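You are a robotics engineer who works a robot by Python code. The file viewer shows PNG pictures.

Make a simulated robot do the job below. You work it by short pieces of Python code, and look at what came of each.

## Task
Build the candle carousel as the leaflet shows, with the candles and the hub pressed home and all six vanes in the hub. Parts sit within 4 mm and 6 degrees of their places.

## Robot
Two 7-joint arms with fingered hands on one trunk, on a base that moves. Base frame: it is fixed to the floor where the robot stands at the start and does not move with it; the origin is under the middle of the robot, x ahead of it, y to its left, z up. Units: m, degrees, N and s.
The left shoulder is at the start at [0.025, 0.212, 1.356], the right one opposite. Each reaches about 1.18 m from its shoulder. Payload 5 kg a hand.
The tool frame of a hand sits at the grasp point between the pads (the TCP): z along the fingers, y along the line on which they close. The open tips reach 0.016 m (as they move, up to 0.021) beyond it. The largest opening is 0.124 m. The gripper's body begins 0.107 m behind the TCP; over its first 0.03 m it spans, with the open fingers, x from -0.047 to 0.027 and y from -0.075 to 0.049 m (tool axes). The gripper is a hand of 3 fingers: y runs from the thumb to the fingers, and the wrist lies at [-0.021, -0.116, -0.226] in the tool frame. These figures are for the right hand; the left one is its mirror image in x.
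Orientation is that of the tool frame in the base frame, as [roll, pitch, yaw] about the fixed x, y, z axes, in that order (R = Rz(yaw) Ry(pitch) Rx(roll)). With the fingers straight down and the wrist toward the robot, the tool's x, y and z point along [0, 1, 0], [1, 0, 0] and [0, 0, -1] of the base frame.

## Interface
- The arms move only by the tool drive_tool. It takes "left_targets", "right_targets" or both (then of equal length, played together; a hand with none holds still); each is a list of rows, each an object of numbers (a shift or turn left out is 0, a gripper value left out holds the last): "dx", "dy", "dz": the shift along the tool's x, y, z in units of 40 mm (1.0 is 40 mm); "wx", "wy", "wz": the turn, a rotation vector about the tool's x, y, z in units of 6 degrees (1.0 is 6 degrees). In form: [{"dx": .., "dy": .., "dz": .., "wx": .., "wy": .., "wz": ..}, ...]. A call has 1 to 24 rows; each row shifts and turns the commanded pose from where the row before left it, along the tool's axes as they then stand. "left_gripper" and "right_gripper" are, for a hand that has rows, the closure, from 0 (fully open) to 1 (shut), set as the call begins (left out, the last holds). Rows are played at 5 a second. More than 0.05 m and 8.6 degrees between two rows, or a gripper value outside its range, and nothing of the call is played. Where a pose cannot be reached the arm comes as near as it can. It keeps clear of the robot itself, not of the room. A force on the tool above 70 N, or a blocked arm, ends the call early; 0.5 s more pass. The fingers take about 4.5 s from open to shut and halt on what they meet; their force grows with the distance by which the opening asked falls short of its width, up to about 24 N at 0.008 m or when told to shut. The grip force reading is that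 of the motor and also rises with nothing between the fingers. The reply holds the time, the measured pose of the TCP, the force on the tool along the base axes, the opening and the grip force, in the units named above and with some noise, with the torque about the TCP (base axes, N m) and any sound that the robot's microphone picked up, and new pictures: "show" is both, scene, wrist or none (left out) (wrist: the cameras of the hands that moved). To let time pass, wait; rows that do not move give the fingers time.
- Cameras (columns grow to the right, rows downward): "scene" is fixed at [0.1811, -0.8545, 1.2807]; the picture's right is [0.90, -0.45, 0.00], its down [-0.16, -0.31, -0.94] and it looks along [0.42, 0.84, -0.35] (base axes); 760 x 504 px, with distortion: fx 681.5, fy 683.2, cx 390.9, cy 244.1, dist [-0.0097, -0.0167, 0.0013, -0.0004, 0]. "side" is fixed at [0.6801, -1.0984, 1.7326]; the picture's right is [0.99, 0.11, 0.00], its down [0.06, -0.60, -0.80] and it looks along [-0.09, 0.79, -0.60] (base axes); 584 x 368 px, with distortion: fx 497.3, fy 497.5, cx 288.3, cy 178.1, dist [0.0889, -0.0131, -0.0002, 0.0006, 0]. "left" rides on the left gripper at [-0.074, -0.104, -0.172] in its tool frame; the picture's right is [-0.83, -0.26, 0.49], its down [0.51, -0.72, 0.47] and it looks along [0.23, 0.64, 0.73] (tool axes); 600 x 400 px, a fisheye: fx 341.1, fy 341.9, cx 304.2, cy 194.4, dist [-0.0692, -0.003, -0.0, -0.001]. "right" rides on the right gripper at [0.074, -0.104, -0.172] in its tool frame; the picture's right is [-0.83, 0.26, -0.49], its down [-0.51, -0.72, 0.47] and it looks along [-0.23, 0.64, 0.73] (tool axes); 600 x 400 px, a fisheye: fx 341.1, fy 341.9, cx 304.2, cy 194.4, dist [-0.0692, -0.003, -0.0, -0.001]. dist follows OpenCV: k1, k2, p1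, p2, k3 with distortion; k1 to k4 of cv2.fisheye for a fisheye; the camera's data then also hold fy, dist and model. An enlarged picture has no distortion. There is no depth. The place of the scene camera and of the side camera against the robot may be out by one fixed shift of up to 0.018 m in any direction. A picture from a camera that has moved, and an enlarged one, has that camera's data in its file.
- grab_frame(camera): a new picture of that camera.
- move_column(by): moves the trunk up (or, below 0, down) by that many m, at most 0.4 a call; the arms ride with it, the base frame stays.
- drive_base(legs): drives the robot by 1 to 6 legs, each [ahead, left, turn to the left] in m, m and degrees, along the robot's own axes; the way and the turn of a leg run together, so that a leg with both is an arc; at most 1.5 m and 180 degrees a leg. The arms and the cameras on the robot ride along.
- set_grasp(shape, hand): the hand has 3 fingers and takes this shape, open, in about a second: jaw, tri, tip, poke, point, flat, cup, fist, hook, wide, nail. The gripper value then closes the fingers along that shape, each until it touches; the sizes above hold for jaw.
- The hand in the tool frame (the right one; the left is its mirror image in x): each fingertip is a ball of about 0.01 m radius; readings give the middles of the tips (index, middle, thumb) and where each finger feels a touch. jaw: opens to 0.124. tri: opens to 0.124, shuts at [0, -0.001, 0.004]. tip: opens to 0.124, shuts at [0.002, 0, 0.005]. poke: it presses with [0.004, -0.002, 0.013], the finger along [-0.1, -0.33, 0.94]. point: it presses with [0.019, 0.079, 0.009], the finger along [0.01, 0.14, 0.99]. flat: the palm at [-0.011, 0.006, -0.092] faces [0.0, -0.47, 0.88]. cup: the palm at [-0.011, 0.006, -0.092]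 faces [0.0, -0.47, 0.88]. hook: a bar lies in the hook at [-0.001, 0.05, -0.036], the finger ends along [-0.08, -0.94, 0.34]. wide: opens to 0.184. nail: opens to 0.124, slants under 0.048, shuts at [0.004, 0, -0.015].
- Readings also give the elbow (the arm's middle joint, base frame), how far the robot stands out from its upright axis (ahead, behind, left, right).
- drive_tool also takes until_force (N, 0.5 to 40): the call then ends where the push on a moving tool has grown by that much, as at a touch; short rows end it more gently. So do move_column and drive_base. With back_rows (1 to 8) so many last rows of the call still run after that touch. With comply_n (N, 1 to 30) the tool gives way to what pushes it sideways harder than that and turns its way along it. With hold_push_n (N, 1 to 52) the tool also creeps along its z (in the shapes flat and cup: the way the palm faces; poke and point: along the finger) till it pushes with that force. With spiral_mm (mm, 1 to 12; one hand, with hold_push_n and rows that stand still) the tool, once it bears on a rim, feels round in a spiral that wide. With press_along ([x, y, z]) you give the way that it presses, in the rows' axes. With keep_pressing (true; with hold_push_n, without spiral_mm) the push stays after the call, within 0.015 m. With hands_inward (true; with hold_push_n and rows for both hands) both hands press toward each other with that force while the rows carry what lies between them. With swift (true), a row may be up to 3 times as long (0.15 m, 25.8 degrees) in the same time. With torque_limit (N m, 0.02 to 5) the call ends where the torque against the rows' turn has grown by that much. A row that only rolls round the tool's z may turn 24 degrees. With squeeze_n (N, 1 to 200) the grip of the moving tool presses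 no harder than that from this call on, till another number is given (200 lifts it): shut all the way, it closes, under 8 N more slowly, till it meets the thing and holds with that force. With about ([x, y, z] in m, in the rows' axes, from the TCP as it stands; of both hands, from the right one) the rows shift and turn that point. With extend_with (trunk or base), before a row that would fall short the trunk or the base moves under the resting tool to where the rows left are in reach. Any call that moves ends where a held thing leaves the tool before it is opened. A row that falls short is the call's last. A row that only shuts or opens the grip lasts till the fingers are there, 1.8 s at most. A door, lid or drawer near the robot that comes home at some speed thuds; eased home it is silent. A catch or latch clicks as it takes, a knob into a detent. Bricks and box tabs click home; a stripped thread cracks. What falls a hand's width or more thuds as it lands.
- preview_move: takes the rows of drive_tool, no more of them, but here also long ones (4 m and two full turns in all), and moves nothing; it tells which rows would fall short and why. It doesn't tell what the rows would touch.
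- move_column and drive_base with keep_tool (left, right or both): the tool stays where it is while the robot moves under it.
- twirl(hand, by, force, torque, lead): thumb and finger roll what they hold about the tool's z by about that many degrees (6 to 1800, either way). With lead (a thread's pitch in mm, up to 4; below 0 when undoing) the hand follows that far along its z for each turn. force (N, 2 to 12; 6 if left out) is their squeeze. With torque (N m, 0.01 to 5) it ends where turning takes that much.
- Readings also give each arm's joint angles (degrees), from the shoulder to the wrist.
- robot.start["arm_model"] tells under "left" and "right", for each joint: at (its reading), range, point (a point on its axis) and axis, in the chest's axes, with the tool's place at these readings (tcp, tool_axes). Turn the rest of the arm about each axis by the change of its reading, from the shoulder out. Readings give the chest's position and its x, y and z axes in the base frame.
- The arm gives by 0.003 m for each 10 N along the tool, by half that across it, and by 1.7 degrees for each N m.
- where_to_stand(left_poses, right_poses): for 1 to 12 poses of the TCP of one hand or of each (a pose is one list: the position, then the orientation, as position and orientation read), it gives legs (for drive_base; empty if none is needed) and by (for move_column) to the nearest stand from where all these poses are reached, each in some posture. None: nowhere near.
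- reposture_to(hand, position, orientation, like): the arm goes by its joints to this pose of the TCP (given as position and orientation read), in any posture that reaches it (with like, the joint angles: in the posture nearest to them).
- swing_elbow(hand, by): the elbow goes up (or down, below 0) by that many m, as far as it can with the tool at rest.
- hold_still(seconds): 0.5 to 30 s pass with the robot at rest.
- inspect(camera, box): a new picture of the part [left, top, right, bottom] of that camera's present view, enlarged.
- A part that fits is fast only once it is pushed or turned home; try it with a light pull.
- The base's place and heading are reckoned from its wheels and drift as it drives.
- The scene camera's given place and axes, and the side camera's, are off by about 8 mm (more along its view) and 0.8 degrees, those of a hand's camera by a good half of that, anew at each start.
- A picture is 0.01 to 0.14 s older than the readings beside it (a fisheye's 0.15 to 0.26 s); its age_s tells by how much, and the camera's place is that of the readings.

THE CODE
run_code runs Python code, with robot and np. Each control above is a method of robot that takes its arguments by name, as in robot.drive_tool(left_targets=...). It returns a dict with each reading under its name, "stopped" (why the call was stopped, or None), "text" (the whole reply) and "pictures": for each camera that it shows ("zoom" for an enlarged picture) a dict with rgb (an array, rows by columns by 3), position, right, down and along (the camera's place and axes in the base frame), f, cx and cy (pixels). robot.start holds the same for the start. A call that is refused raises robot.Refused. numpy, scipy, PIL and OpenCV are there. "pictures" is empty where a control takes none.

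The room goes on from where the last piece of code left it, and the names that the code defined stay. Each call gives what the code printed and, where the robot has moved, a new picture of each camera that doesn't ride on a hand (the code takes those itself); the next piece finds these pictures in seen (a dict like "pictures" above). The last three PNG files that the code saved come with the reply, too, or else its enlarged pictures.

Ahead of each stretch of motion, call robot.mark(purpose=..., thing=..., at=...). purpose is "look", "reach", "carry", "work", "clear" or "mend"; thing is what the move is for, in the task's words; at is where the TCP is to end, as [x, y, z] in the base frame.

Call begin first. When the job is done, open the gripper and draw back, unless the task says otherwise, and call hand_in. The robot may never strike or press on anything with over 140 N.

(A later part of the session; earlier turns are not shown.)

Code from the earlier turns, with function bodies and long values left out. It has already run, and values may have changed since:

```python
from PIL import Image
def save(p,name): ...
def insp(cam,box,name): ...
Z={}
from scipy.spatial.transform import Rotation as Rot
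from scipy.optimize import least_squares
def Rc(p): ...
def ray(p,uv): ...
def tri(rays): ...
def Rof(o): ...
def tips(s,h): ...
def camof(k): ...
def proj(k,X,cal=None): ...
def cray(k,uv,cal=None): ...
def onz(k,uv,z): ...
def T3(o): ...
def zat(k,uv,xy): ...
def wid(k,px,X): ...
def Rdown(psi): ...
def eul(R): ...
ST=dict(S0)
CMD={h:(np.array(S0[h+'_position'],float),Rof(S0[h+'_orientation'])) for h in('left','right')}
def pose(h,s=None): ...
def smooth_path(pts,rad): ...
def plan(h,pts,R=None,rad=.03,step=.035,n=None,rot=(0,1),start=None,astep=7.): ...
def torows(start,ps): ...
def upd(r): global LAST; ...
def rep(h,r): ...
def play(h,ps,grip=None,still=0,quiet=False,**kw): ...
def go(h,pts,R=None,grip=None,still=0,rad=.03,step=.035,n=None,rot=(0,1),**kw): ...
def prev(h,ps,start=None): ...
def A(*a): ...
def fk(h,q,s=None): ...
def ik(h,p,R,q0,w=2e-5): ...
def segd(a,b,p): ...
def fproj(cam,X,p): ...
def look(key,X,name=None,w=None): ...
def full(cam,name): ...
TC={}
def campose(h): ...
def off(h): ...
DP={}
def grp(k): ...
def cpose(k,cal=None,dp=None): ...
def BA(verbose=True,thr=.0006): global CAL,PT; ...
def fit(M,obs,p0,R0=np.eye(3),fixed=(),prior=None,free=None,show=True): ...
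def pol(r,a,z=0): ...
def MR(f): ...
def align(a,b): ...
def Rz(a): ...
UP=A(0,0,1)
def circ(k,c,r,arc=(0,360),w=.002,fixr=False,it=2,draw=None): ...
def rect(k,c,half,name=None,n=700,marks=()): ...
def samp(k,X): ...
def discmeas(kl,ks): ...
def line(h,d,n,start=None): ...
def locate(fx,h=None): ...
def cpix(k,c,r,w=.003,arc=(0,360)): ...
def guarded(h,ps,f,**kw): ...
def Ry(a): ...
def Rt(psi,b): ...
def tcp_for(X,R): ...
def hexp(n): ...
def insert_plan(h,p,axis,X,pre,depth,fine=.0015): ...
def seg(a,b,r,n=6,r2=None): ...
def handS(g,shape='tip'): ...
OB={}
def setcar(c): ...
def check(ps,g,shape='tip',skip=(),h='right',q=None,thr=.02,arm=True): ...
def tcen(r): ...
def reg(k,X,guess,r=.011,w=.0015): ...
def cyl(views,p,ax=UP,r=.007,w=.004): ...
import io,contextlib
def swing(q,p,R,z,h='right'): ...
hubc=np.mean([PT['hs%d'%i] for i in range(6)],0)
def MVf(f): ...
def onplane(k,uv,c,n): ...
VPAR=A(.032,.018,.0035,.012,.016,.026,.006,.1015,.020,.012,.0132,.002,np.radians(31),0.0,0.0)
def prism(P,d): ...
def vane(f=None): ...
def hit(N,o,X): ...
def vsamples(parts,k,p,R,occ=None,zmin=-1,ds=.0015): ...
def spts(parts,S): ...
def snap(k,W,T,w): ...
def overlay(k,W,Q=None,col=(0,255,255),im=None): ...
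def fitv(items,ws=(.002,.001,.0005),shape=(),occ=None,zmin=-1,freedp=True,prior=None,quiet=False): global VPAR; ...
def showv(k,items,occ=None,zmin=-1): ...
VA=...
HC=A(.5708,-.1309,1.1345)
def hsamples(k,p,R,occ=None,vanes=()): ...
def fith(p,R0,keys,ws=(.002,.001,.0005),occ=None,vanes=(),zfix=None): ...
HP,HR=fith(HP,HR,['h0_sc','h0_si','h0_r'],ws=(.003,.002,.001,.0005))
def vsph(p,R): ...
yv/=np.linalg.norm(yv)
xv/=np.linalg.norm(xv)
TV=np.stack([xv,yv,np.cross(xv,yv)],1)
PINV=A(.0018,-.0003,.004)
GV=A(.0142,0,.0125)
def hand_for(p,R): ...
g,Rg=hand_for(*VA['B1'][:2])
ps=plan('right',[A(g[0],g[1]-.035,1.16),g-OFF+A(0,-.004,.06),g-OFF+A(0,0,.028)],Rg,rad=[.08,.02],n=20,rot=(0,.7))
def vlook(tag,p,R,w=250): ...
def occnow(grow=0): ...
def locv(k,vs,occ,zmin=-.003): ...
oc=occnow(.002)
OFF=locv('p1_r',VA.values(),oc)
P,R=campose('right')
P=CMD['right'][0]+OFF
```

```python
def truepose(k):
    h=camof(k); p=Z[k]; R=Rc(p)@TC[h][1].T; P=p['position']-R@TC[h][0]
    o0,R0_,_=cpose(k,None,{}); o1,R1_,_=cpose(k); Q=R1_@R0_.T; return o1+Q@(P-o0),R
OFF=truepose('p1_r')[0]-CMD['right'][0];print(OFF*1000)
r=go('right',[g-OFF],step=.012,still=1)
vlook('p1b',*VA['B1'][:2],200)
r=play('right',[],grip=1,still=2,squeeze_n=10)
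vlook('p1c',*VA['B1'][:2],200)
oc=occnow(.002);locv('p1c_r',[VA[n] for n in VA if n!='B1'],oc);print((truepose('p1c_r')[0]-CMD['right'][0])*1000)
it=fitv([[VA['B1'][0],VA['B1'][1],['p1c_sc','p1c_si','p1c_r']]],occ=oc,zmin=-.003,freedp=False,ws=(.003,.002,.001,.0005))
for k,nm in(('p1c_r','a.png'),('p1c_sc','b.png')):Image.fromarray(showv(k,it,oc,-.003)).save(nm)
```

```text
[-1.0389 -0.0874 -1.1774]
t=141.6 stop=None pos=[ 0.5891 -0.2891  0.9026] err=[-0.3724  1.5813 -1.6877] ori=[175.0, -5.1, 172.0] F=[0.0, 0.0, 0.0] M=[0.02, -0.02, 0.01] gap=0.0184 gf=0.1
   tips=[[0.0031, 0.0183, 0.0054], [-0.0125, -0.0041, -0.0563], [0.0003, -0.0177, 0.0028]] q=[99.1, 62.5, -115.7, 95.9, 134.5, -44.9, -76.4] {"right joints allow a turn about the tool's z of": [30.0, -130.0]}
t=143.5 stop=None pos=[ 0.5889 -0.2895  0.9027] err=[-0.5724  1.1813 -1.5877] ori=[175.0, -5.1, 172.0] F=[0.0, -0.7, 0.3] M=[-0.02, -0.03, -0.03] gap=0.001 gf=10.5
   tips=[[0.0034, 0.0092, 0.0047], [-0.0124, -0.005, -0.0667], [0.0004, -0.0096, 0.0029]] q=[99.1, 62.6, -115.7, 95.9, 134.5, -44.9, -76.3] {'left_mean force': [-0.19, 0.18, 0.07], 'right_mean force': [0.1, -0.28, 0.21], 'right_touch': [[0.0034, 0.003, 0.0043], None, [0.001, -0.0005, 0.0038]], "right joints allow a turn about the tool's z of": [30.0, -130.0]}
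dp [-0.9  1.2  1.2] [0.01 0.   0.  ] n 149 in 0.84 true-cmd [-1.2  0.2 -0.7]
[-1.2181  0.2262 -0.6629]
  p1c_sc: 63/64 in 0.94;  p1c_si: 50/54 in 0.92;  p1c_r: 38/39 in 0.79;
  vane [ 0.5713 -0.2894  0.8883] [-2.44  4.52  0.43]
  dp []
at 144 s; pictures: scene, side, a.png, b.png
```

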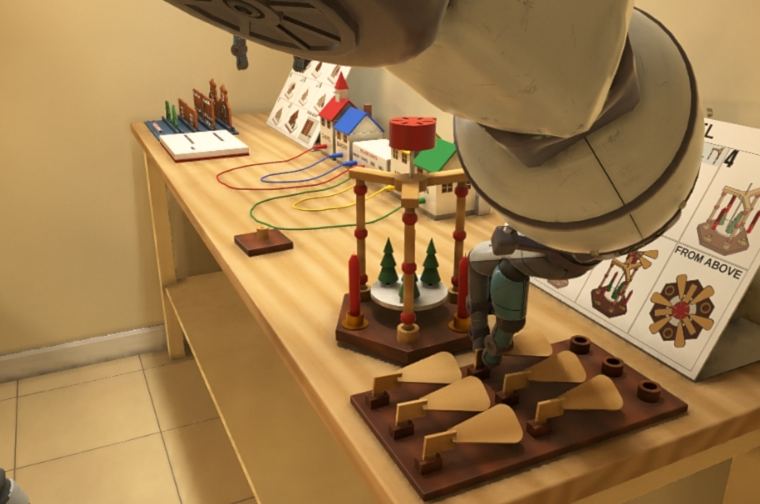

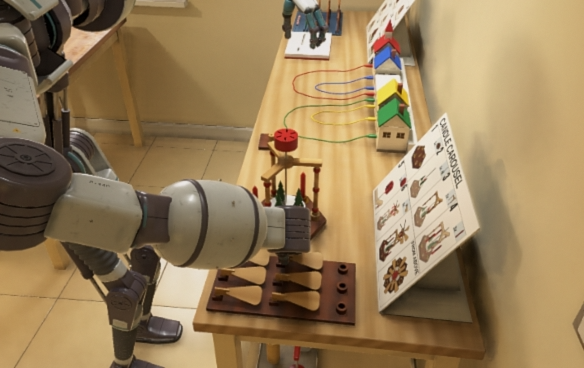

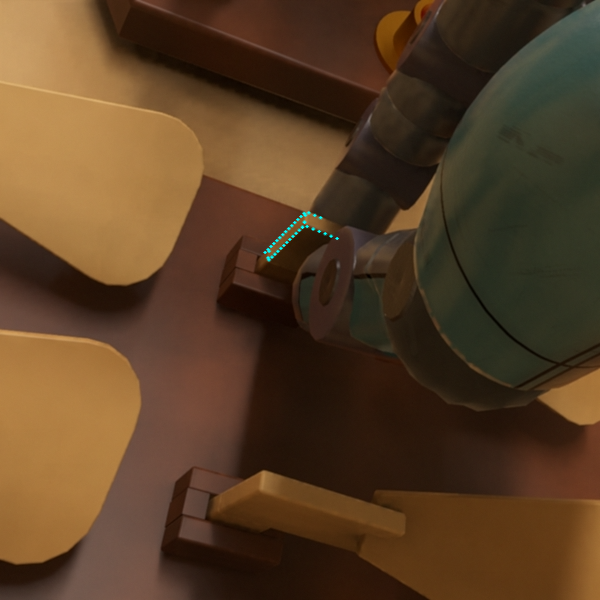

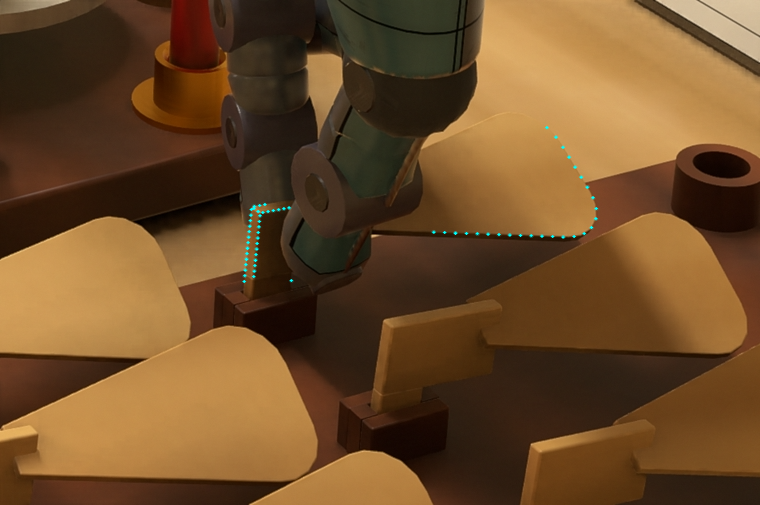

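```python
PINV=A(.002,.001,.004)
def slot_pose(i,h):
    th=eul(HR)[2]+60*i; return HP+pol(.0175-.00585,th,h),Rz(th)
def vcheck(ps,vp,vR,skip=()):
    p,R=CMD['right']; S=vsph(vp,vR); L=(S[:,:3]-p)@R; out={}
    for i,(q,Q) in enumerate(ps):
        W=q+L@Q.T
        for n,O in OB.items():
            if n in skip: continue
            d=(np.linalg.norm(W[:,None]-O[None,:,:3],axis=2)-.003-O[None,:,3]).min()
            if d<out.get(n,(.03,))[0]: out[n]=(round(float(d),4),i)
    print('vane clearance',out); return out
def carry_plan(vp,vR,i,hover,rot=(.25,.9),back=-.02,zt=.035):
    tp,tR=slot_pose(i,.016+hover); p,R=CMD['right']; Q=tR@vR.T; tg=tp+Q@(p+OFF-vp)-OFFH
    up=A(p[0],p[1]+back,tg[2]+zt)
    ps=plan('right',[p+A(.001,0,.04),up,tg+A(0,0,zt),tg],Q@R,rad=[.015,.08,.025],step=.032,rot=rot,astep=8.2)
    return ps,tp,tR
OFFH=A(-.0002,.0006,-.0004)
vp,vR=VA['B1'][0]+A(0,.001,0),VA['B1'][1]; del OB['B1']
ps,tp,tR=carry_plan(vp,vR,1,.008)
check(ps,.004,thr=.025);c=vcheck(ps,vp,vR);rr=prev('right',ps[:24])
assert len(ps)<=24 and all(v[0]>.005 for v in c.values()) and 'every row' in rr['text']
robot.mark(purpose='carry',thing='vane',at=(ps[-1][0]-A(0,0,.024)).tolist())
r=play('right',ps,still=min(4,24-len(ps)))
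if len(ps)>21: r=robot.hold_still(seconds=.5);upd(r)
vlook('q1',tp,tR,170);look('q1z_sc',HP+A(0,0,.015),None,90);oc=occnow(0)
for k,nm in(('q1_r','a.png'),('q1z_sc','b.png'),('q1_si','c.png')):save(Z[k],nm)
```

```text
21 rows; q [ 114.   33. -103.   92.  137. -103. -115.] elbow [ 0.4365 -0.4437  1.4331] {('B2', 'hand'): (0.0222, 'thumb0', 0)}
vane clearance {'A1': (0.0213, 1), 'B2': (0.0221, 1), 'hub': (0.0054, 20), 'car': (0.025, 20)}
every row is in reach
right fingertips at the last pose, as now bent (base frame): [[0.562, -0.107, 1.169], [0.584, -0.091, 1.238], [0.582, -0.105, 1.169]]
t=148.7 stop=None pos=[ 0.5725 -0.1041  1.1746] err=[ 0.1769  0.6998 -0.4263] ori=[175.6, -0.6, -96.0] F=[-0.5, -0.1, -0.1] M=[0.0, -0.02, 0.0] gap=0.0026 gf=9.8
   tips=[[0.0034, 0.0092, 0.0047], [-0.0127, -0.0031, -0.0704], [0.0011, -0.0098, 0.0024]] q=[114.6, 32.9, -103.5, 91.6, 136.9, -102.4, -115.0] {'left_mean force': [-0.09, -0.21, 0.02], 'right_mean force': [0.08, -0.1, -0.23], 'right_touch': [[0.0034, 0.0021, 0.0043], None, [0.0019, -0.0019, 0.0037]], "right joints allow a turn about the tool's z of": [300.0, -70.0]}
q1z_sc full px [413. 108.] pred [386.8 253.7]
at 149 s; pictures: scene, side, a.png, b.png, c.png
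```

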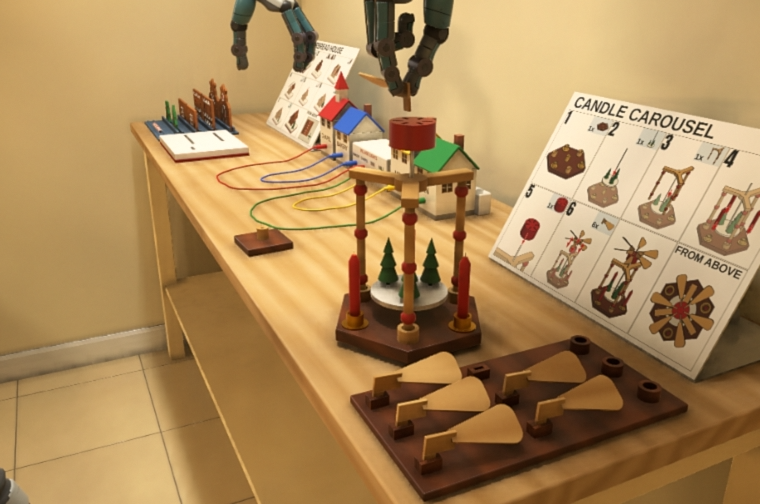

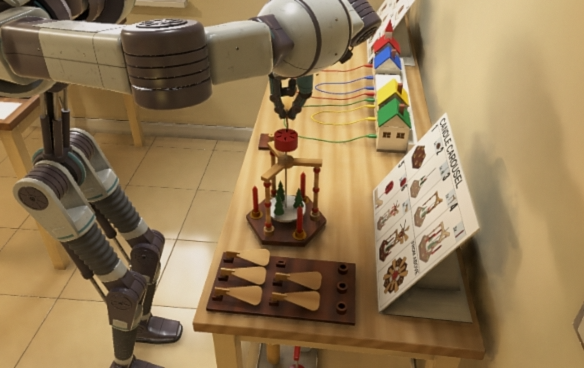

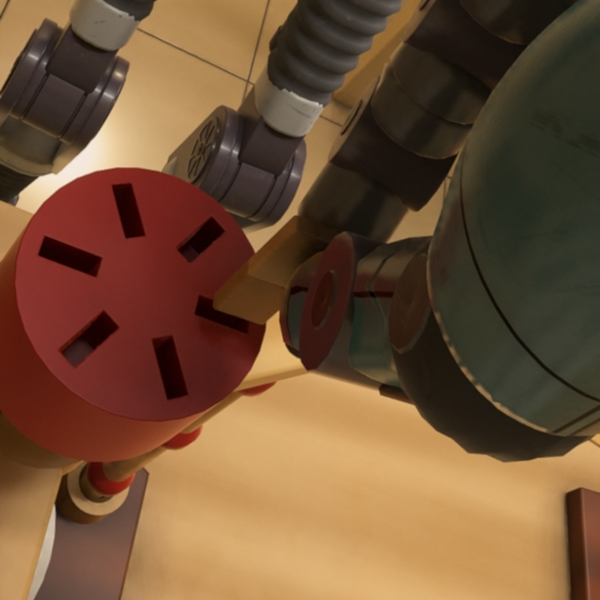

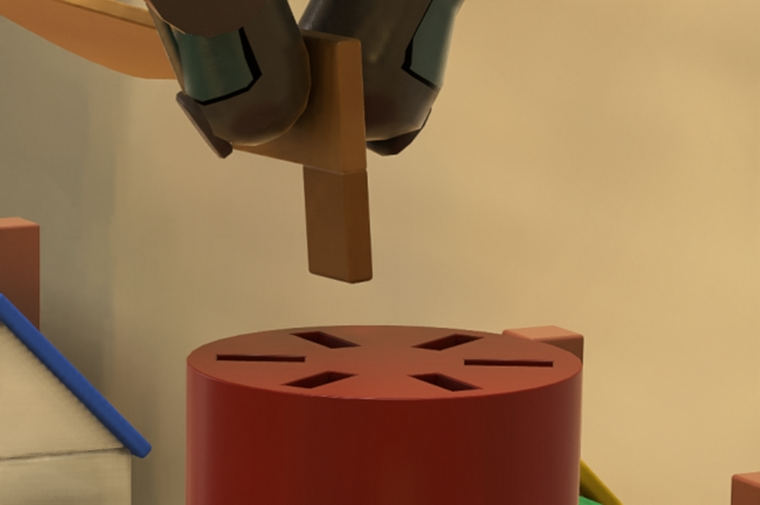

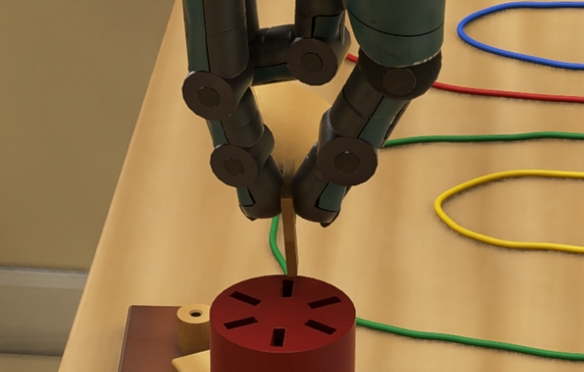

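```python
def MVp():
    L,H,t,w,h=VPAR[:5]; d={}
    for s,y in(('N',-t/2),('F',t/2)): d.update({'TI'+s:A(0,y,H),'TO'+s:A(L,y,H),'BI'+s:A(0,y,0),'BO'+s:A(L,y,0),'W'+s:A(w,y,0),'UI'+s:A(0,y,-h),'UO'+s:A(w,y,-h)})
    return d
oc=occnow(-.001)
HP,HR=fith(HP,HR,['q1z_sc','q1_si','q1_r'],ws=(.003,.002,.001,.0005),occ=oc,vanes=[(tp,tR)])
dp0=DP[grp('q1_r')].copy()
p,R,_=fit(MVp(),[('UIF','q1z_sc',(351,283)),('UIN','q1z_sc',(372.5,279)),('UOF','q1z_sc',(309,273)),('TIF','q1z_sc',(335,42)),('TIN','q1z_sc',(360.5,40)),('UIN','q1_r',(213,307)),('UON','q1_r',(265,325)),('TIN','q1_r',(296,230)),('TIF','q1_r',(298,215))],tp,tR)
DP[grp('q1_r')]=dp0
it=fitv([[p,R,['q1z_sc','q1_sc','q1_si','q1_r']]],occ=oc,freedp=False,ws=(.0015,.001,.0005,.0004),shape=[4]);print(VPAR[4])
def relv(it,i):
    sp,sR=slot_pose(i,0); c=A(.00585,0,0); d=sR.T@(it[0][0]+it[0][1]@(c-A(0,0,VPAR[4]))-sp)-c
    print('tab tip vs slot (radial, tangential, up) mm',(d*1000).round(2),'roll pitch yaw',eul(sR.T@it[0][1]).round(2)); return d
relv(it,1)
for k,nm in(('q1_r','a.png'),('q1z_sc','b.png'),('q1_sc','c.png')):Image.fromarray(overlay(k,HP+hsamples(k,HP,HR,oc,it)[0]@HR.T,col=(0,255,0),im=showv(k,it,oc))).save(nm)
P,Rh=truepose('q1_r');print('vane in tool',Rh.T@(it[0][0]+it[0][1]@GV-P),Rh.T@it[0][1],(P-CMD['right'][0])*1000)
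```

```text
q1z_sc: 164/164 in 0.95;  q1_si: 225/225 in 0.95;  q1_r: 239/239 in 0.92;
  hub [ 0.5713 -0.1317  1.1341] [ 0.16 -0.05 30.78] dp [array([-1.3,  1.1,  0.4])]
p [ 0.5728 -0.1193  1.159 ] eul [-3.78  1.22 92.92] free [] sd mm [0.57 1.07 0.23] deg [0.42 0.42 1.36] dp [array([-0.6,  0.9,  1.1])]
  q1z_sc: 82/95 in 0.91;  q1_sc: 102/117 in 0.83;  q1_si: 98/102 in 0.67;  q1_r: 64/78 in 0.69;
  vane [ 0.5726 -0.1197  1.1587] [-3.79  1.01 93.07]
  dp []
0.015552688597017783
tab tip vs slot (radial, tangential, up) mm [ 0.15 -2.26  9.02] roll pitch yaw [-3.79  1.01  2.29]
vane in tool [0.0019 0.001  0.0043] [[-0.9873  0.1586  0.0043]
 [ 0.1576  0.977   0.1436]
 [ 0.0186  0.1425 -0.9896]] [0.2013 1.2737 0.1009]
at 149 s; pictures: a.png, b.png, c.png
```

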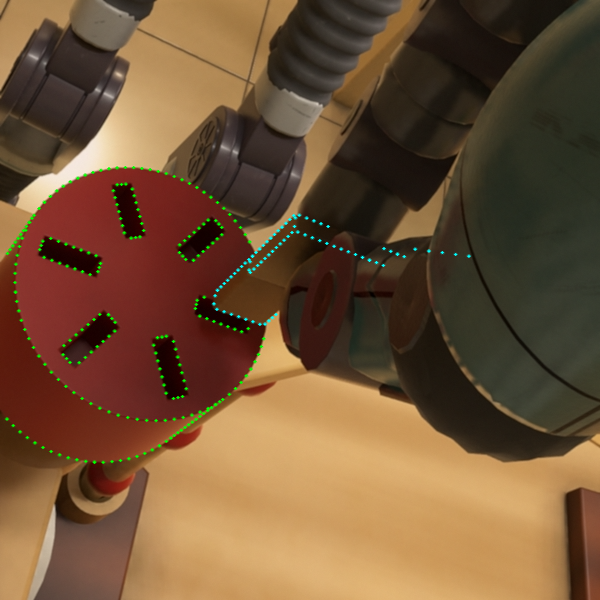

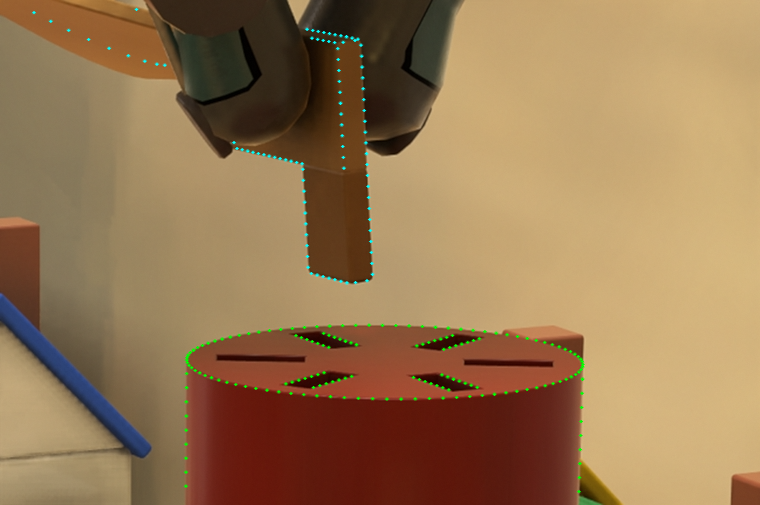

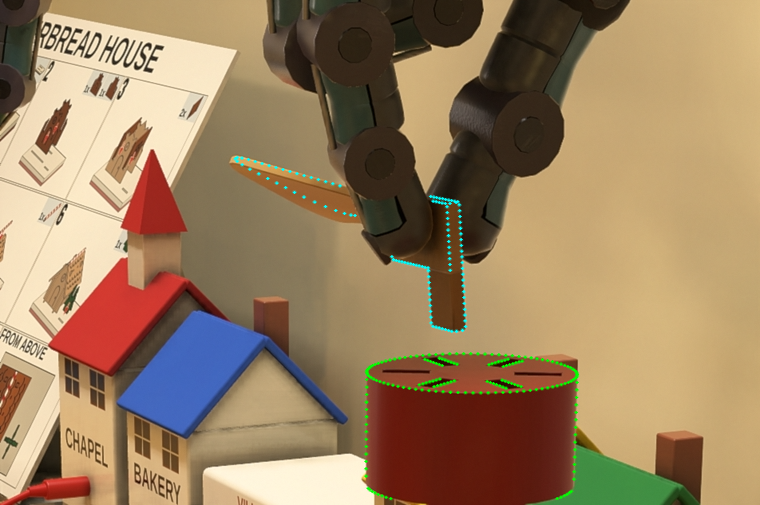

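```python
TVm=Rh.T@it[0][1]
def vmove(it,i,gap,n=4):
    tp,tR=slot_pose(i,VPAR[4]+gap); p,R=CMD['right']; Q=tR@it[0][1].T
    return plan('right',[tp+Q@(p-it[0][0])],Q@R,n=n),tp,tR
def vmeas(tag,tp,tR,i,cams=('z_sc','_sc','_si','_r'),ws=(.0015,.001,.0005,.0004),others=None):
    global HP,HR
    others=list(PLACED.values()) if others is None else others
    vlook(tag,tp,tR,170)
    with contextlib.redirect_stdout(io.StringIO()): look(tag+'z_sc',HP+A(0,0,.008),None,100)
    oc=occnow(-.001)
    HP,HR=fith(HP,HR,[tag+c for c in cams if c!='_sc'],ws=(.003,.002,.001,.0005),occ=oc,vanes=[(tp,tR)]+others,zfix=1.1341)
    it=fitv([[tp,tR,[tag+c for c in cams]]],occ=oc,freedp=False,ws=ws,zmin=HP[2]-tp[2]+.0005 if tp[2]-HP[2]<VPAR[4] else -1);d=relv(it,i)
    for c,nm in(('_r','a.png'),('z_sc','b.png'),('_si','c.png')):
        k=tag+c;Image.fromarray(overlay(k,HP+hsamples(k,HP,HR,oc,it+others)[0]@HR.T,col=(0,255,0),im=showv(k,it,oc,HP[2]-it[0][0][2]))).save(nm)
    return it,d
PLACED={}
ps,tp,tR=vmove(it,1,.002)
r=play('right',ps,still=3)
it,d=vmeas('q2',tp,tR,1)
```

```text
t=150.2 stop=None pos=[ 0.5721 -0.1023  1.1667] err=[-0.4674  3.1803 -1.4348] ori=[171.9, 0.0, -98.2] F=[-0.9, 0.1, -0.2] M=[0.01, -0.03, 0.03] gap=0.0023 gf=10.2
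   tips=[[0.0034, 0.0092, 0.0047], [-0.0127, -0.0031, -0.0704], [0.0011, -0.0098, 0.0024]] q=[112.9, 32.9, -103.2, 89.5, 139.3, -103.1, -114.6] {'left_mean force': [0.23, -0.07, -0.04], 'right_mean force': [-0.11, 0.0, 0.09], 'right_touch': [[0.0025, 0.0017, 0.0036], None, [0.002, -0.0027, 0.0044]], "right joints allow a turn about the tool's z of": [300.0, -60.0]}
  q2z_sc: 163/163 in 0.96;  q2_si: 217/217 in 0.97;  q2_r: 232/232 in 0.93;
  hub [ 0.5714 -0.1318  1.1341] [ 0.16 -0.01 30.75] dp [array([-1.8, -0. ,  0.1])]
  q2z_sc: 87/99 in 0.95;  q2_sc: 104/115 in 0.78;  q2_si: 89/94 in 0.87;  q2_r: 73/84 in 0.66;
  vane [ 0.5709 -0.1203  1.1513] [ 0.23  0.09 89.96]
  dp []
tab tip vs slot (radial, tangential, up) mm [-0.16  0.31  1.62] roll pitch yaw [ 0.23  0.09 -0.79]
at 150 s; pictures: scene, side, a.png, b.png, c.png
```

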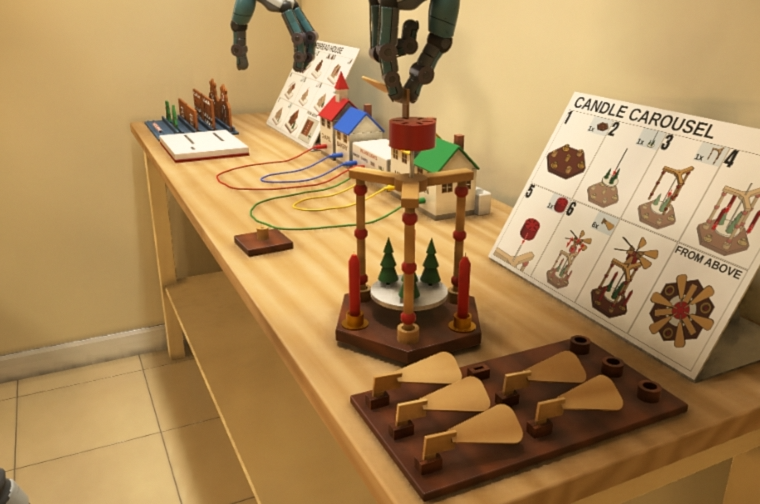

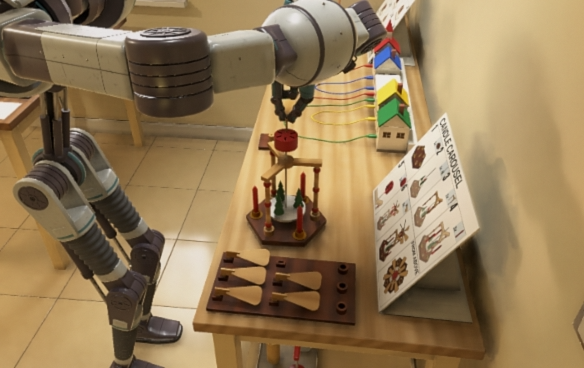

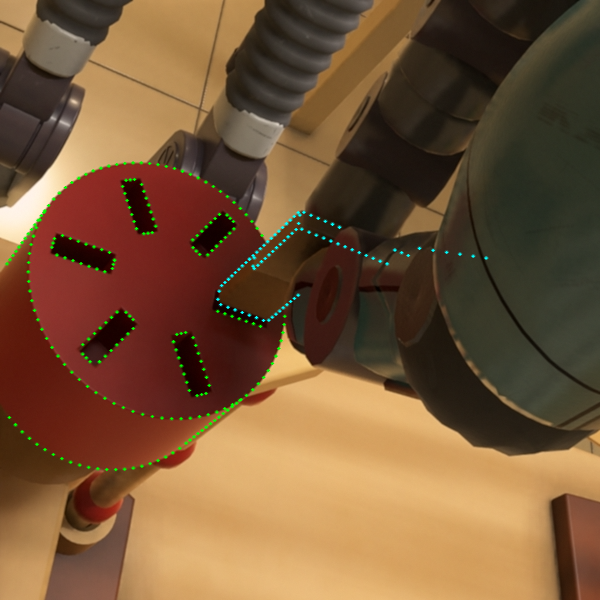

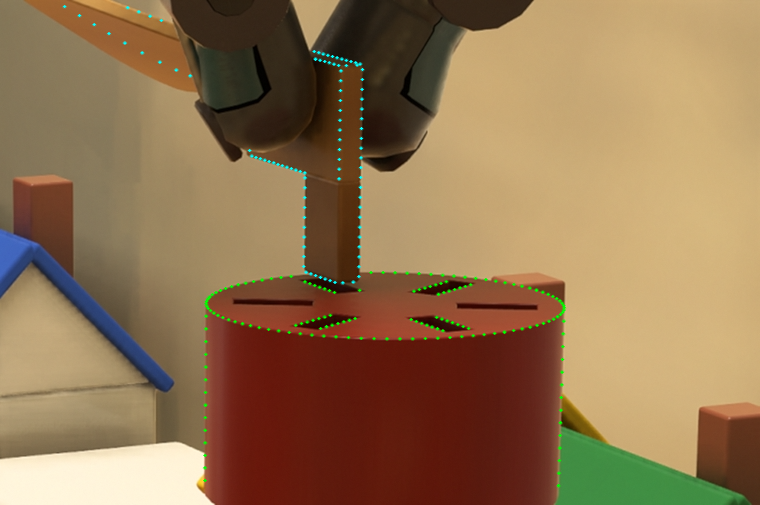

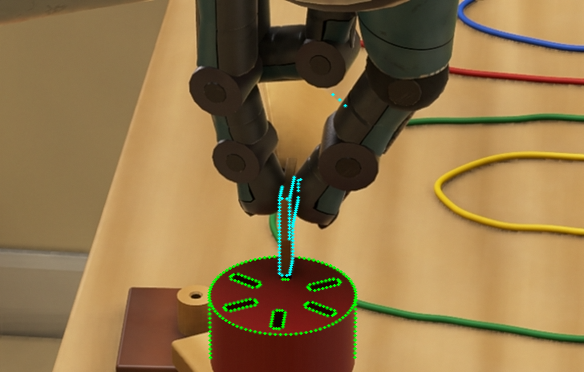

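```python
def vinsert(it,i,gap=.0008,n=1):
    ps,tp,tR=vmove(it,i,gap,n); z0=ps[-1][0][2]
    ps+=line('right',A(0,0,-.003),3,ps[-1]);ps+=line('right',A(0,0,-.0105),4,ps[-1]);ps+=line('right',A(0,0,-(gap+.0034)),3,ps[-1])
    r=guarded('right',ps,2.5); return tp+A(0,0,CMD['right'][0][2]-z0),tR
tp,tR=vinsert(it,1)
it,d=vmeas('q3',tp,tR,1,ws=(.0025,.0015,.001,.0005))
```

```text
t=152.8 stop=stopped in row 11 (right hand): the force on the tool changed by as much as was asked; the commanded pose now lies on the row's line, as far along as the tool got pos=[ 0.572  -0.1042  1.1511] err=[-0.616   1.1469  1.461 ] ori=[171.9, 0.0, -97.5] F=[-0.3, -0.5, 0.3] M=[0.03, -0.01, -0.01] gap=0.0023 gf=9.9
   tips=[[0.0034, 0.0092, 0.0047], [-0.0127, -0.0031, -0.0704], [0.0011, -0.0098, 0.0024]] q=[111.6, 32.7, -103.8, 89.4, 138.2, -102.6, -115.8] {'right_touch': [[0.0023, 0.0018, 0.0044], None, [0.0019, -0.0013, 0.0046]], "right joints allow a turn about the tool's z of": [300.0, -60.0], 'stopped in row 11 (right hand)': "the force on the tool changed by as much as was asked; the commanded pose now lies on the row's line, as far along as the tool got"}
travel z mm -15.6 cmd [ 0.5726 -0.1053  1.1525]
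  q3z_sc: 161/161 in 0.91;  q3_si: 255/255 in 0.97;  q3_r: 230/230 in 0.92;
  hub [ 0.5706 -0.1326  1.1341] [ 0.17 -0.3  30.71] dp [array([-1.4,  1.8,  0.5])]
  q3z_sc: 75/85 in 0.81;  q3_sc: 75/85 in 0.71;  q3_si: 63/65 in 0.67;  q3_r: 48/56 in 0.44;
  vane [ 0.5704 -0.1209  1.136 ] [ 0.71  0.41 90.26]
  dp []
tab tip vs slot (radial, tangential, up) mm [ -0.07   0.16 -13.69] roll pitch yaw [ 0.71  0.41 -0.45]
at 153 s; pictures: scene, side, a.png, b.png, c.png
```

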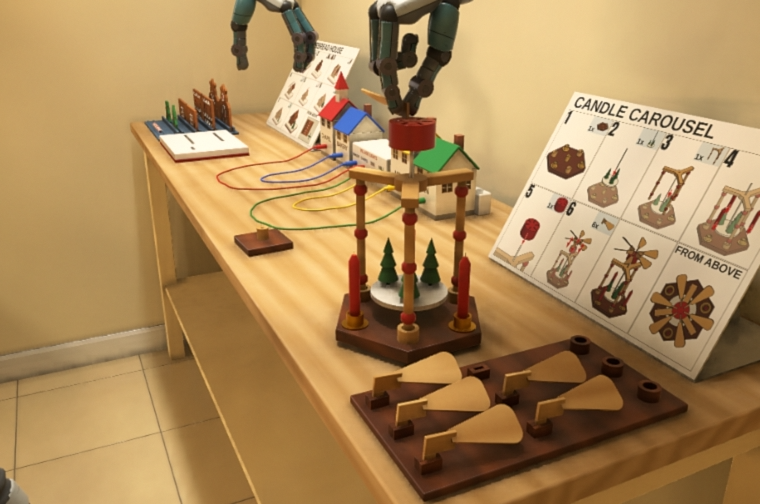

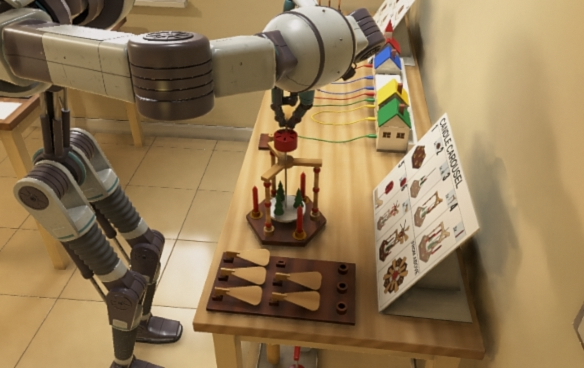

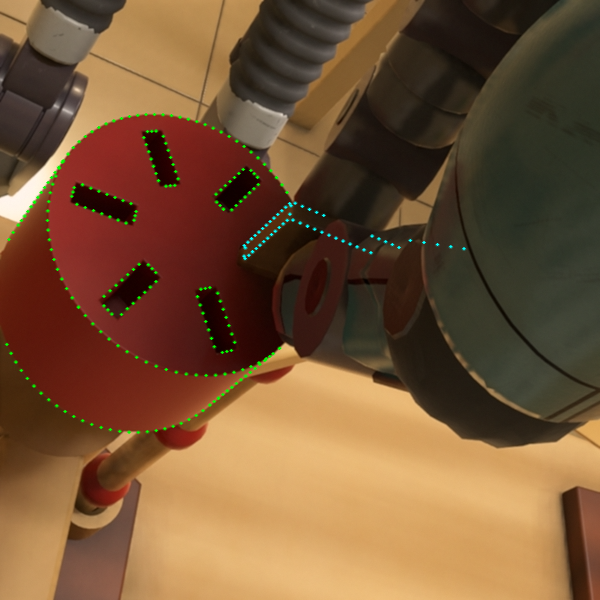

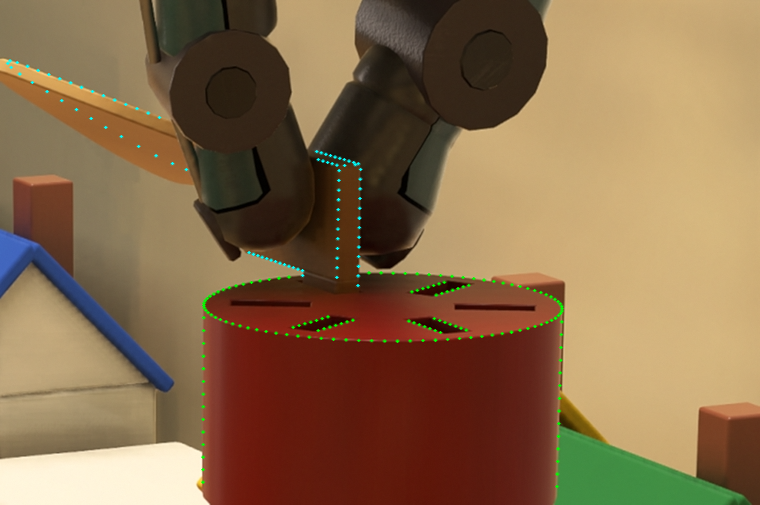

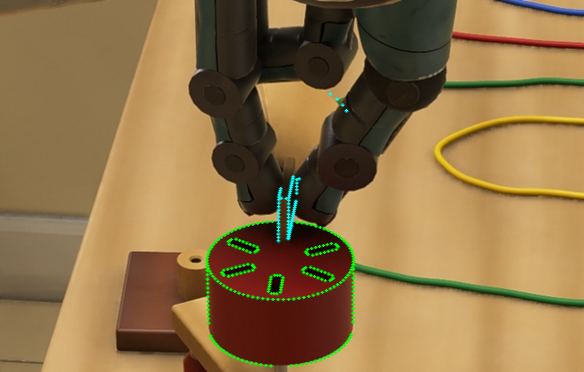

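```python
dep=[]
for a,b in(((220,218),(231.5,246)),((243,213),(250,242)),((294,345),(301,370.5))):
    c=onz('hub_l1',a,hubc[2]); dep.append(hubc[2]-zat('hub_l1',b,c)[2])
print(dep)
if np.median(dep)<.0152:
    robot.mark(purpose='clear',thing='vane',at=(CMD['right'][0]+A(0,0,.05)).tolist())
    r=play('right',[],grip=.91,still=3)
    it,d=vmeas('q4',it[0][0],it[0][1]@Ry(2.5),1,ws=(.0025,.0015,.001,.0005))
```

```text
[np.float64(0.014802428249718336), np.float64(0.014809794589446312), np.float64(0.014112672784411973)]
t=154.7 stop=None pos=[ 0.5719 -0.1042  1.1509] err=[-0.716   1.1469 -1.6348] ori=[172.0, 0.0, -97.5] F=[-0.1, -0.2, 0.0] M=[-0.03, -0.05, 0.02] gap=0.013 gf=0.0
   tips=[[0.0035, 0.0142, 0.0054], [-0.0129, -0.0031, -0.07], [0.0007, -0.0137, 0.0016]] q=[111.6, 32.7, -103.8, 89.4, 138.2, -102.5, -115.8] {'left_mean force': [-0.06, -0.07, -0.07], 'right_mean force': [-0.18, 0.02, 0.77], "right joints allow a turn about the tool's z of": [300.0, -60.0]}
  q4z_sc: 152/152 in 0.94;  q4_si: 253/253 in 0.94;  q4_r: 218/218 in 0.94;
  hub [ 0.5707 -0.1303  1.1341] [-0.18 -0.01 30.81] dp [array([-3.5,  6.8,  2. ])]
  q4z_sc: 79/87 in 0.95;  q4_sc: 83/91 in 0.78;  q4_si: 115/116 in 0.90;  q4_r: 60/64 in 0.60;
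  vane [ 0.5701 -0.1179  1.1363] [-0.04  2.88 90.24]
  dp []
tab tip vs slot (radial, tangential, up) mm [ -0.1    0.32 -13.61] roll pitch yaw [-0.04  2.88 -0.56]
at 155 s; pictures: scene, side, a.png, b.png, c.png
```

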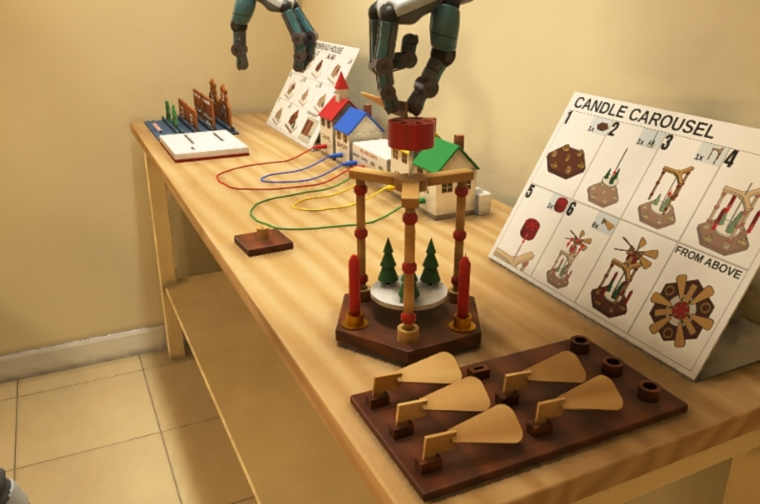

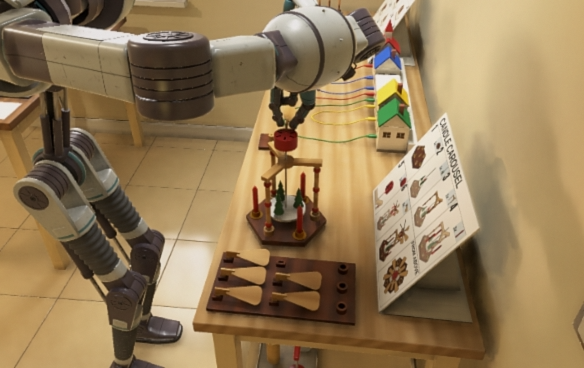

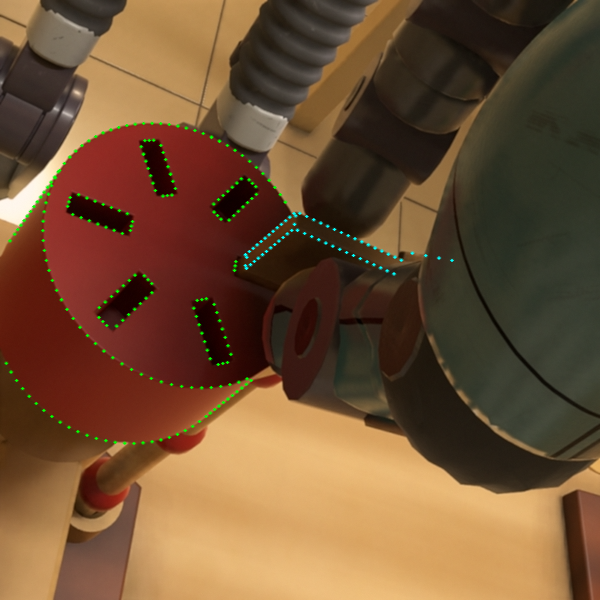

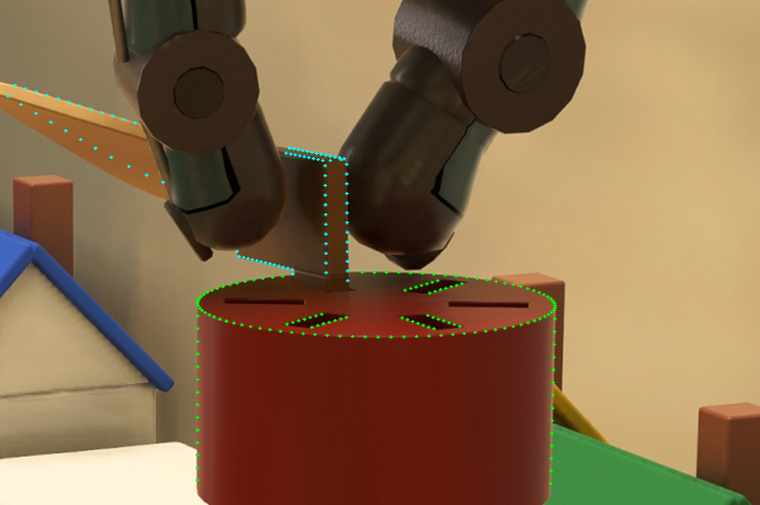

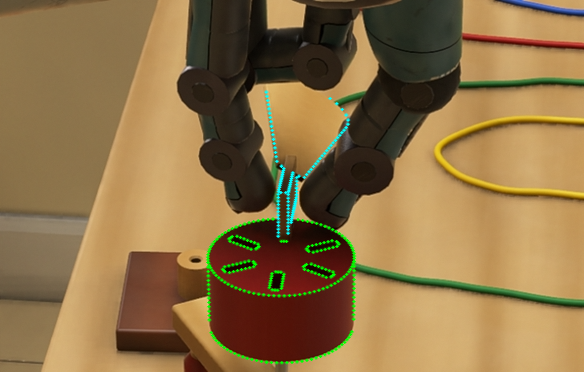

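```python
import inspect as _i
def stiff(v): return np.tile(np.atleast_1d(v)/8,64)
def fith(p,R0,keys,ws=(.002,.001,.0005),occ=None,vanes=(),zfix=None):
    G=sorted({grp(k) for k in keys}-{None}); p00=p.copy()
    for w in ws:
        D=[]
        for k in keys:
            X,T=hsamples(k,p,R0,occ,vanes)
            if len(X)>3: D.append((k,X)+snap(k,p+X@R0.T,T@R0.T,w))
        def res(x):
            dp={g:x[6*(1+j):6*(2+j)] for j,g in enumerate(G)}; r=[]; R=Rot.from_rotvec(x[3:6]).as_matrix()@R0
            for k,X,Q,n,wt,sc in D:
                o,RR,ff=cpose(k,None,dp); q=(x[:3]+X@R.T-o)@RR; uv=A(Z[k]['cx'],Z[k]['cy'])+ff*q[:,:2]/q[:,2:]
                r.append(wt*((uv-Q)*n).sum(1)/sc/(.0003 if camof(k) in('side','left') else .00015))
            for g in G: r+=[stiff(dp[g][:3]/.001),stiff(dp[g][3:]/.0005)]
            r+=[stiff(R[:2,2]/.002),stiff((x[:2]-p00[:2])/.001)]
            if zfix: r.append(stiff((x[2]-zfix)/.00005))
            return np.concatenate(r)
        s=least_squares(res,np.concatenate([np.r_[p,0,0,0]]+[DP.get(g,np.zeros(6)) for g in G]),loss='cauchy',f_scale=max(1.2,w/.0005),x_scale=.001,max_nfev=40);x=s.x
        p=x[:3];R0=Rot.from_rotvec(x[3:6]).as_matrix()@R0
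        for j,g in enumerate(G): DP[g]=x[6*(1+j):6*(2+j)]
    c=0
    for k,X,Q,n,wt,sc in D:
        f=s.fun[c:c+len(wt)];c+=len(wt); print(f'  {k}: {int((wt>.3).sum())}/{len(wt)} in {np.mean(np.abs(f[wt>.3])<1.5):.2f}',end=';')
    print('\n  hub',p,eul(R0).round(2),'dp',[(DP[g][:3]*1000).round(1) for g in G]); return p,R0
def locv(k,vs,occ,zmin=-.003):
    g=grp(k);parts=vane()
    for w in(.003,.0015,.0007):
        W=[];T=[]
        for p,R,*_ in vs:
            S=vsamples(parts,k,p,R,occ,zmin)
            if S: X,t=spts(parts,S);W.append(p+X@R.T);T.append(t@R.T)
        W=np.concatenate(W);Q,n,wt,sc=snap(k,W,np.concatenate(T),w)
        def res(x):
            o,RR,ff=cpose(k,None,{g:x}); q=(W-o)@RR; uv=A(Z[k]['cx'],Z[k]['cy'])+ff*q[:,:2]/q[:,2:]
            return np.r_[wt*((uv-Q)*n).sum(1)/sc/.0003,stiff(x[:3]/.001),stiff(x[3:]/.0005)]
        s=least_squares(res,DP.get(g,np.zeros(6)),loss='cauchy',f_scale=max(1,w/.001),x_scale=.001);DP[g]=s.x
    o=truepose(k)[0]-CMD['right'][0]
    print('dp',(s.x[:3]*1000).round(1),np.degrees(s.x[3:]).round(2),'n',len(W),'in',np.mean(np.abs(s.fun[:len(W)])<1).round(2),'true-cmd',(o*1000).round(1)); return o
PLACED[1]=it[0];OB['p1']=vsph(*it[0][:2])
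yv=TVm[:,1];xv=np.cross(yv,A(0,0,-1));xv/=np.linalg.norm(xv);TV=np.stack([xv,yv,np.cross(xv,yv)],1)
def yawpath(ps,R0,R1,turn,rot):
    """replace the orientations of a path by a turn about the vertical of the given sense"""
    n=len(ps); k=(np.arange(n)+1)/n; w=np.clip((k-rot[0])/(rot[1]-rot[0]),0,1); w=np.convolve(np.r_[0,w,1],[.25,.5,.25],'valid'); w[-1]=1
    rem=Rot.from_matrix((Rz(turn)@R0).T@R1).as_rotvec()
    return [(p,Rz(turn*a)@R0@Rot.from_rotvec(rem*a).as_matrix()) for (p,_),a in zip(ps,w)]
def reach_plan(n):
    g,Rg=hand_for(*VA[n][:2]); g=g-OFF; p,R=CMD['right']; turn=np.degrees(Rot.from_matrix(Rg@R.T).as_rotvec()[2])
    N=int(max(20,np.ceil(abs(turn)/8.1)+7))
    ps=plan('right',[p+A(0,0,.065),A(g[0],min(g[1],-.33),1.2),g+A(0,0,.06),g],Rg,rad=[.025,.07,.025],n=N)
    return yawpath(ps,R,Rg,turn,(3/N,1-4/N))
def do_reach(n,tag,split=0):
    global OFF
    ps=reach_plan(n); check(ps,.018,thr=.025); rr=prev('right',ps[:24]); assert 'every row' in rr['text']
    robot.mark(purpose='reach',thing='vane',at=ps[-1][0].tolist())
    if split: play('right',ps[:split],quiet=True); ps=ps[split:]
    r=play('right',ps,grip=.87,still=max(0,min(2,24-len(ps))))
    vlook(tag,*VA[n][:2],220); oc=occnow(0); OFF=locv(tag+'_r',VA.values(),oc)
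    g,Rg=hand_for(*VA[n][:2]); print('correction mm',(g-OFF-CMD['right'][0])*1000)
    Image.fromarray(showv(tag+'_r',VA.values(),oc,-.003)).save('a.png');save(Z[tag+'_sc'],'b.png')
del VA['B1']; OFF=A(-.0011,.0001,-.0009)
ps=reach_plan('A1');check(ps,.018,thr=.025)
do_reach('A1','p2')
```

```text
20 rows; q [ 100.   75. -121.  113.  130.  -38.  -75.] elbow [ 0.1728 -0.6669  1.3337] {('hub', 'hand'): (0.0085, 'thumb0', 0), ('A1', 'hand'): (0.0048, 'index0', 19), ('A2', 'hand'): (0.0106, 'thumb1', 19), ('p1', 'hand'): (0.005, 'index0', 0)}
20 rows; q [ 100.   75. -121.  113.  130.  -38.  -75.] elbow [ 0.1728 -0.6669  1.3337] {('hub', 'hand'): (0.0085, 'thumb0', 0), ('A1', 'hand'): (0.0048, 'index0', 19), ('A2', 'hand'): (0.0106, 'thumb1', 19), ('p1', 'hand'): (0.005, 'index0', 0)}
every row is in reach
right fingertips at the last pose, as now bent (base frame): [[0.463, -0.274, 0.899], [0.482, -0.306, 0.969], [0.461, -0.303, 0.898]]
t=159.3 stop=None pos=[ 0.4658 -0.2884  0.9018] err=[ 0.9076  2.2355 -1.4804] ori=[171.6, -6.1, 170.0] F=[0.0, 0.4, 0.7] M=[0.0, 0.02, 0.0] gap=0.0157 gf=0.2
   tips=[[0.0023, 0.0174, 0.0063], [-0.0131, -0.0048, -0.0565], [-0.0004, -0.0192, 0.0042]] q=[99.6, 75.2, -120.5, 112.5, 130.5, -37.8, -74.5] {'left_mean force': [0.26, -0.38, 0.27], 'right_mean force': [0.3, 0.25, -0.56], "right joints allow a turn about the tool's z of": [20.0, -150.0]}
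dp [-0.5  1.8 -0.7] [ 0.01 -0.   -0.01] n 173 in 0.86 true-cmd [ 0.3  1.  -0.4]
correction mm [-1.3711 -0.9053 -0.4671]
at 159 s; pictures: scene, side, a.png, b.png
```

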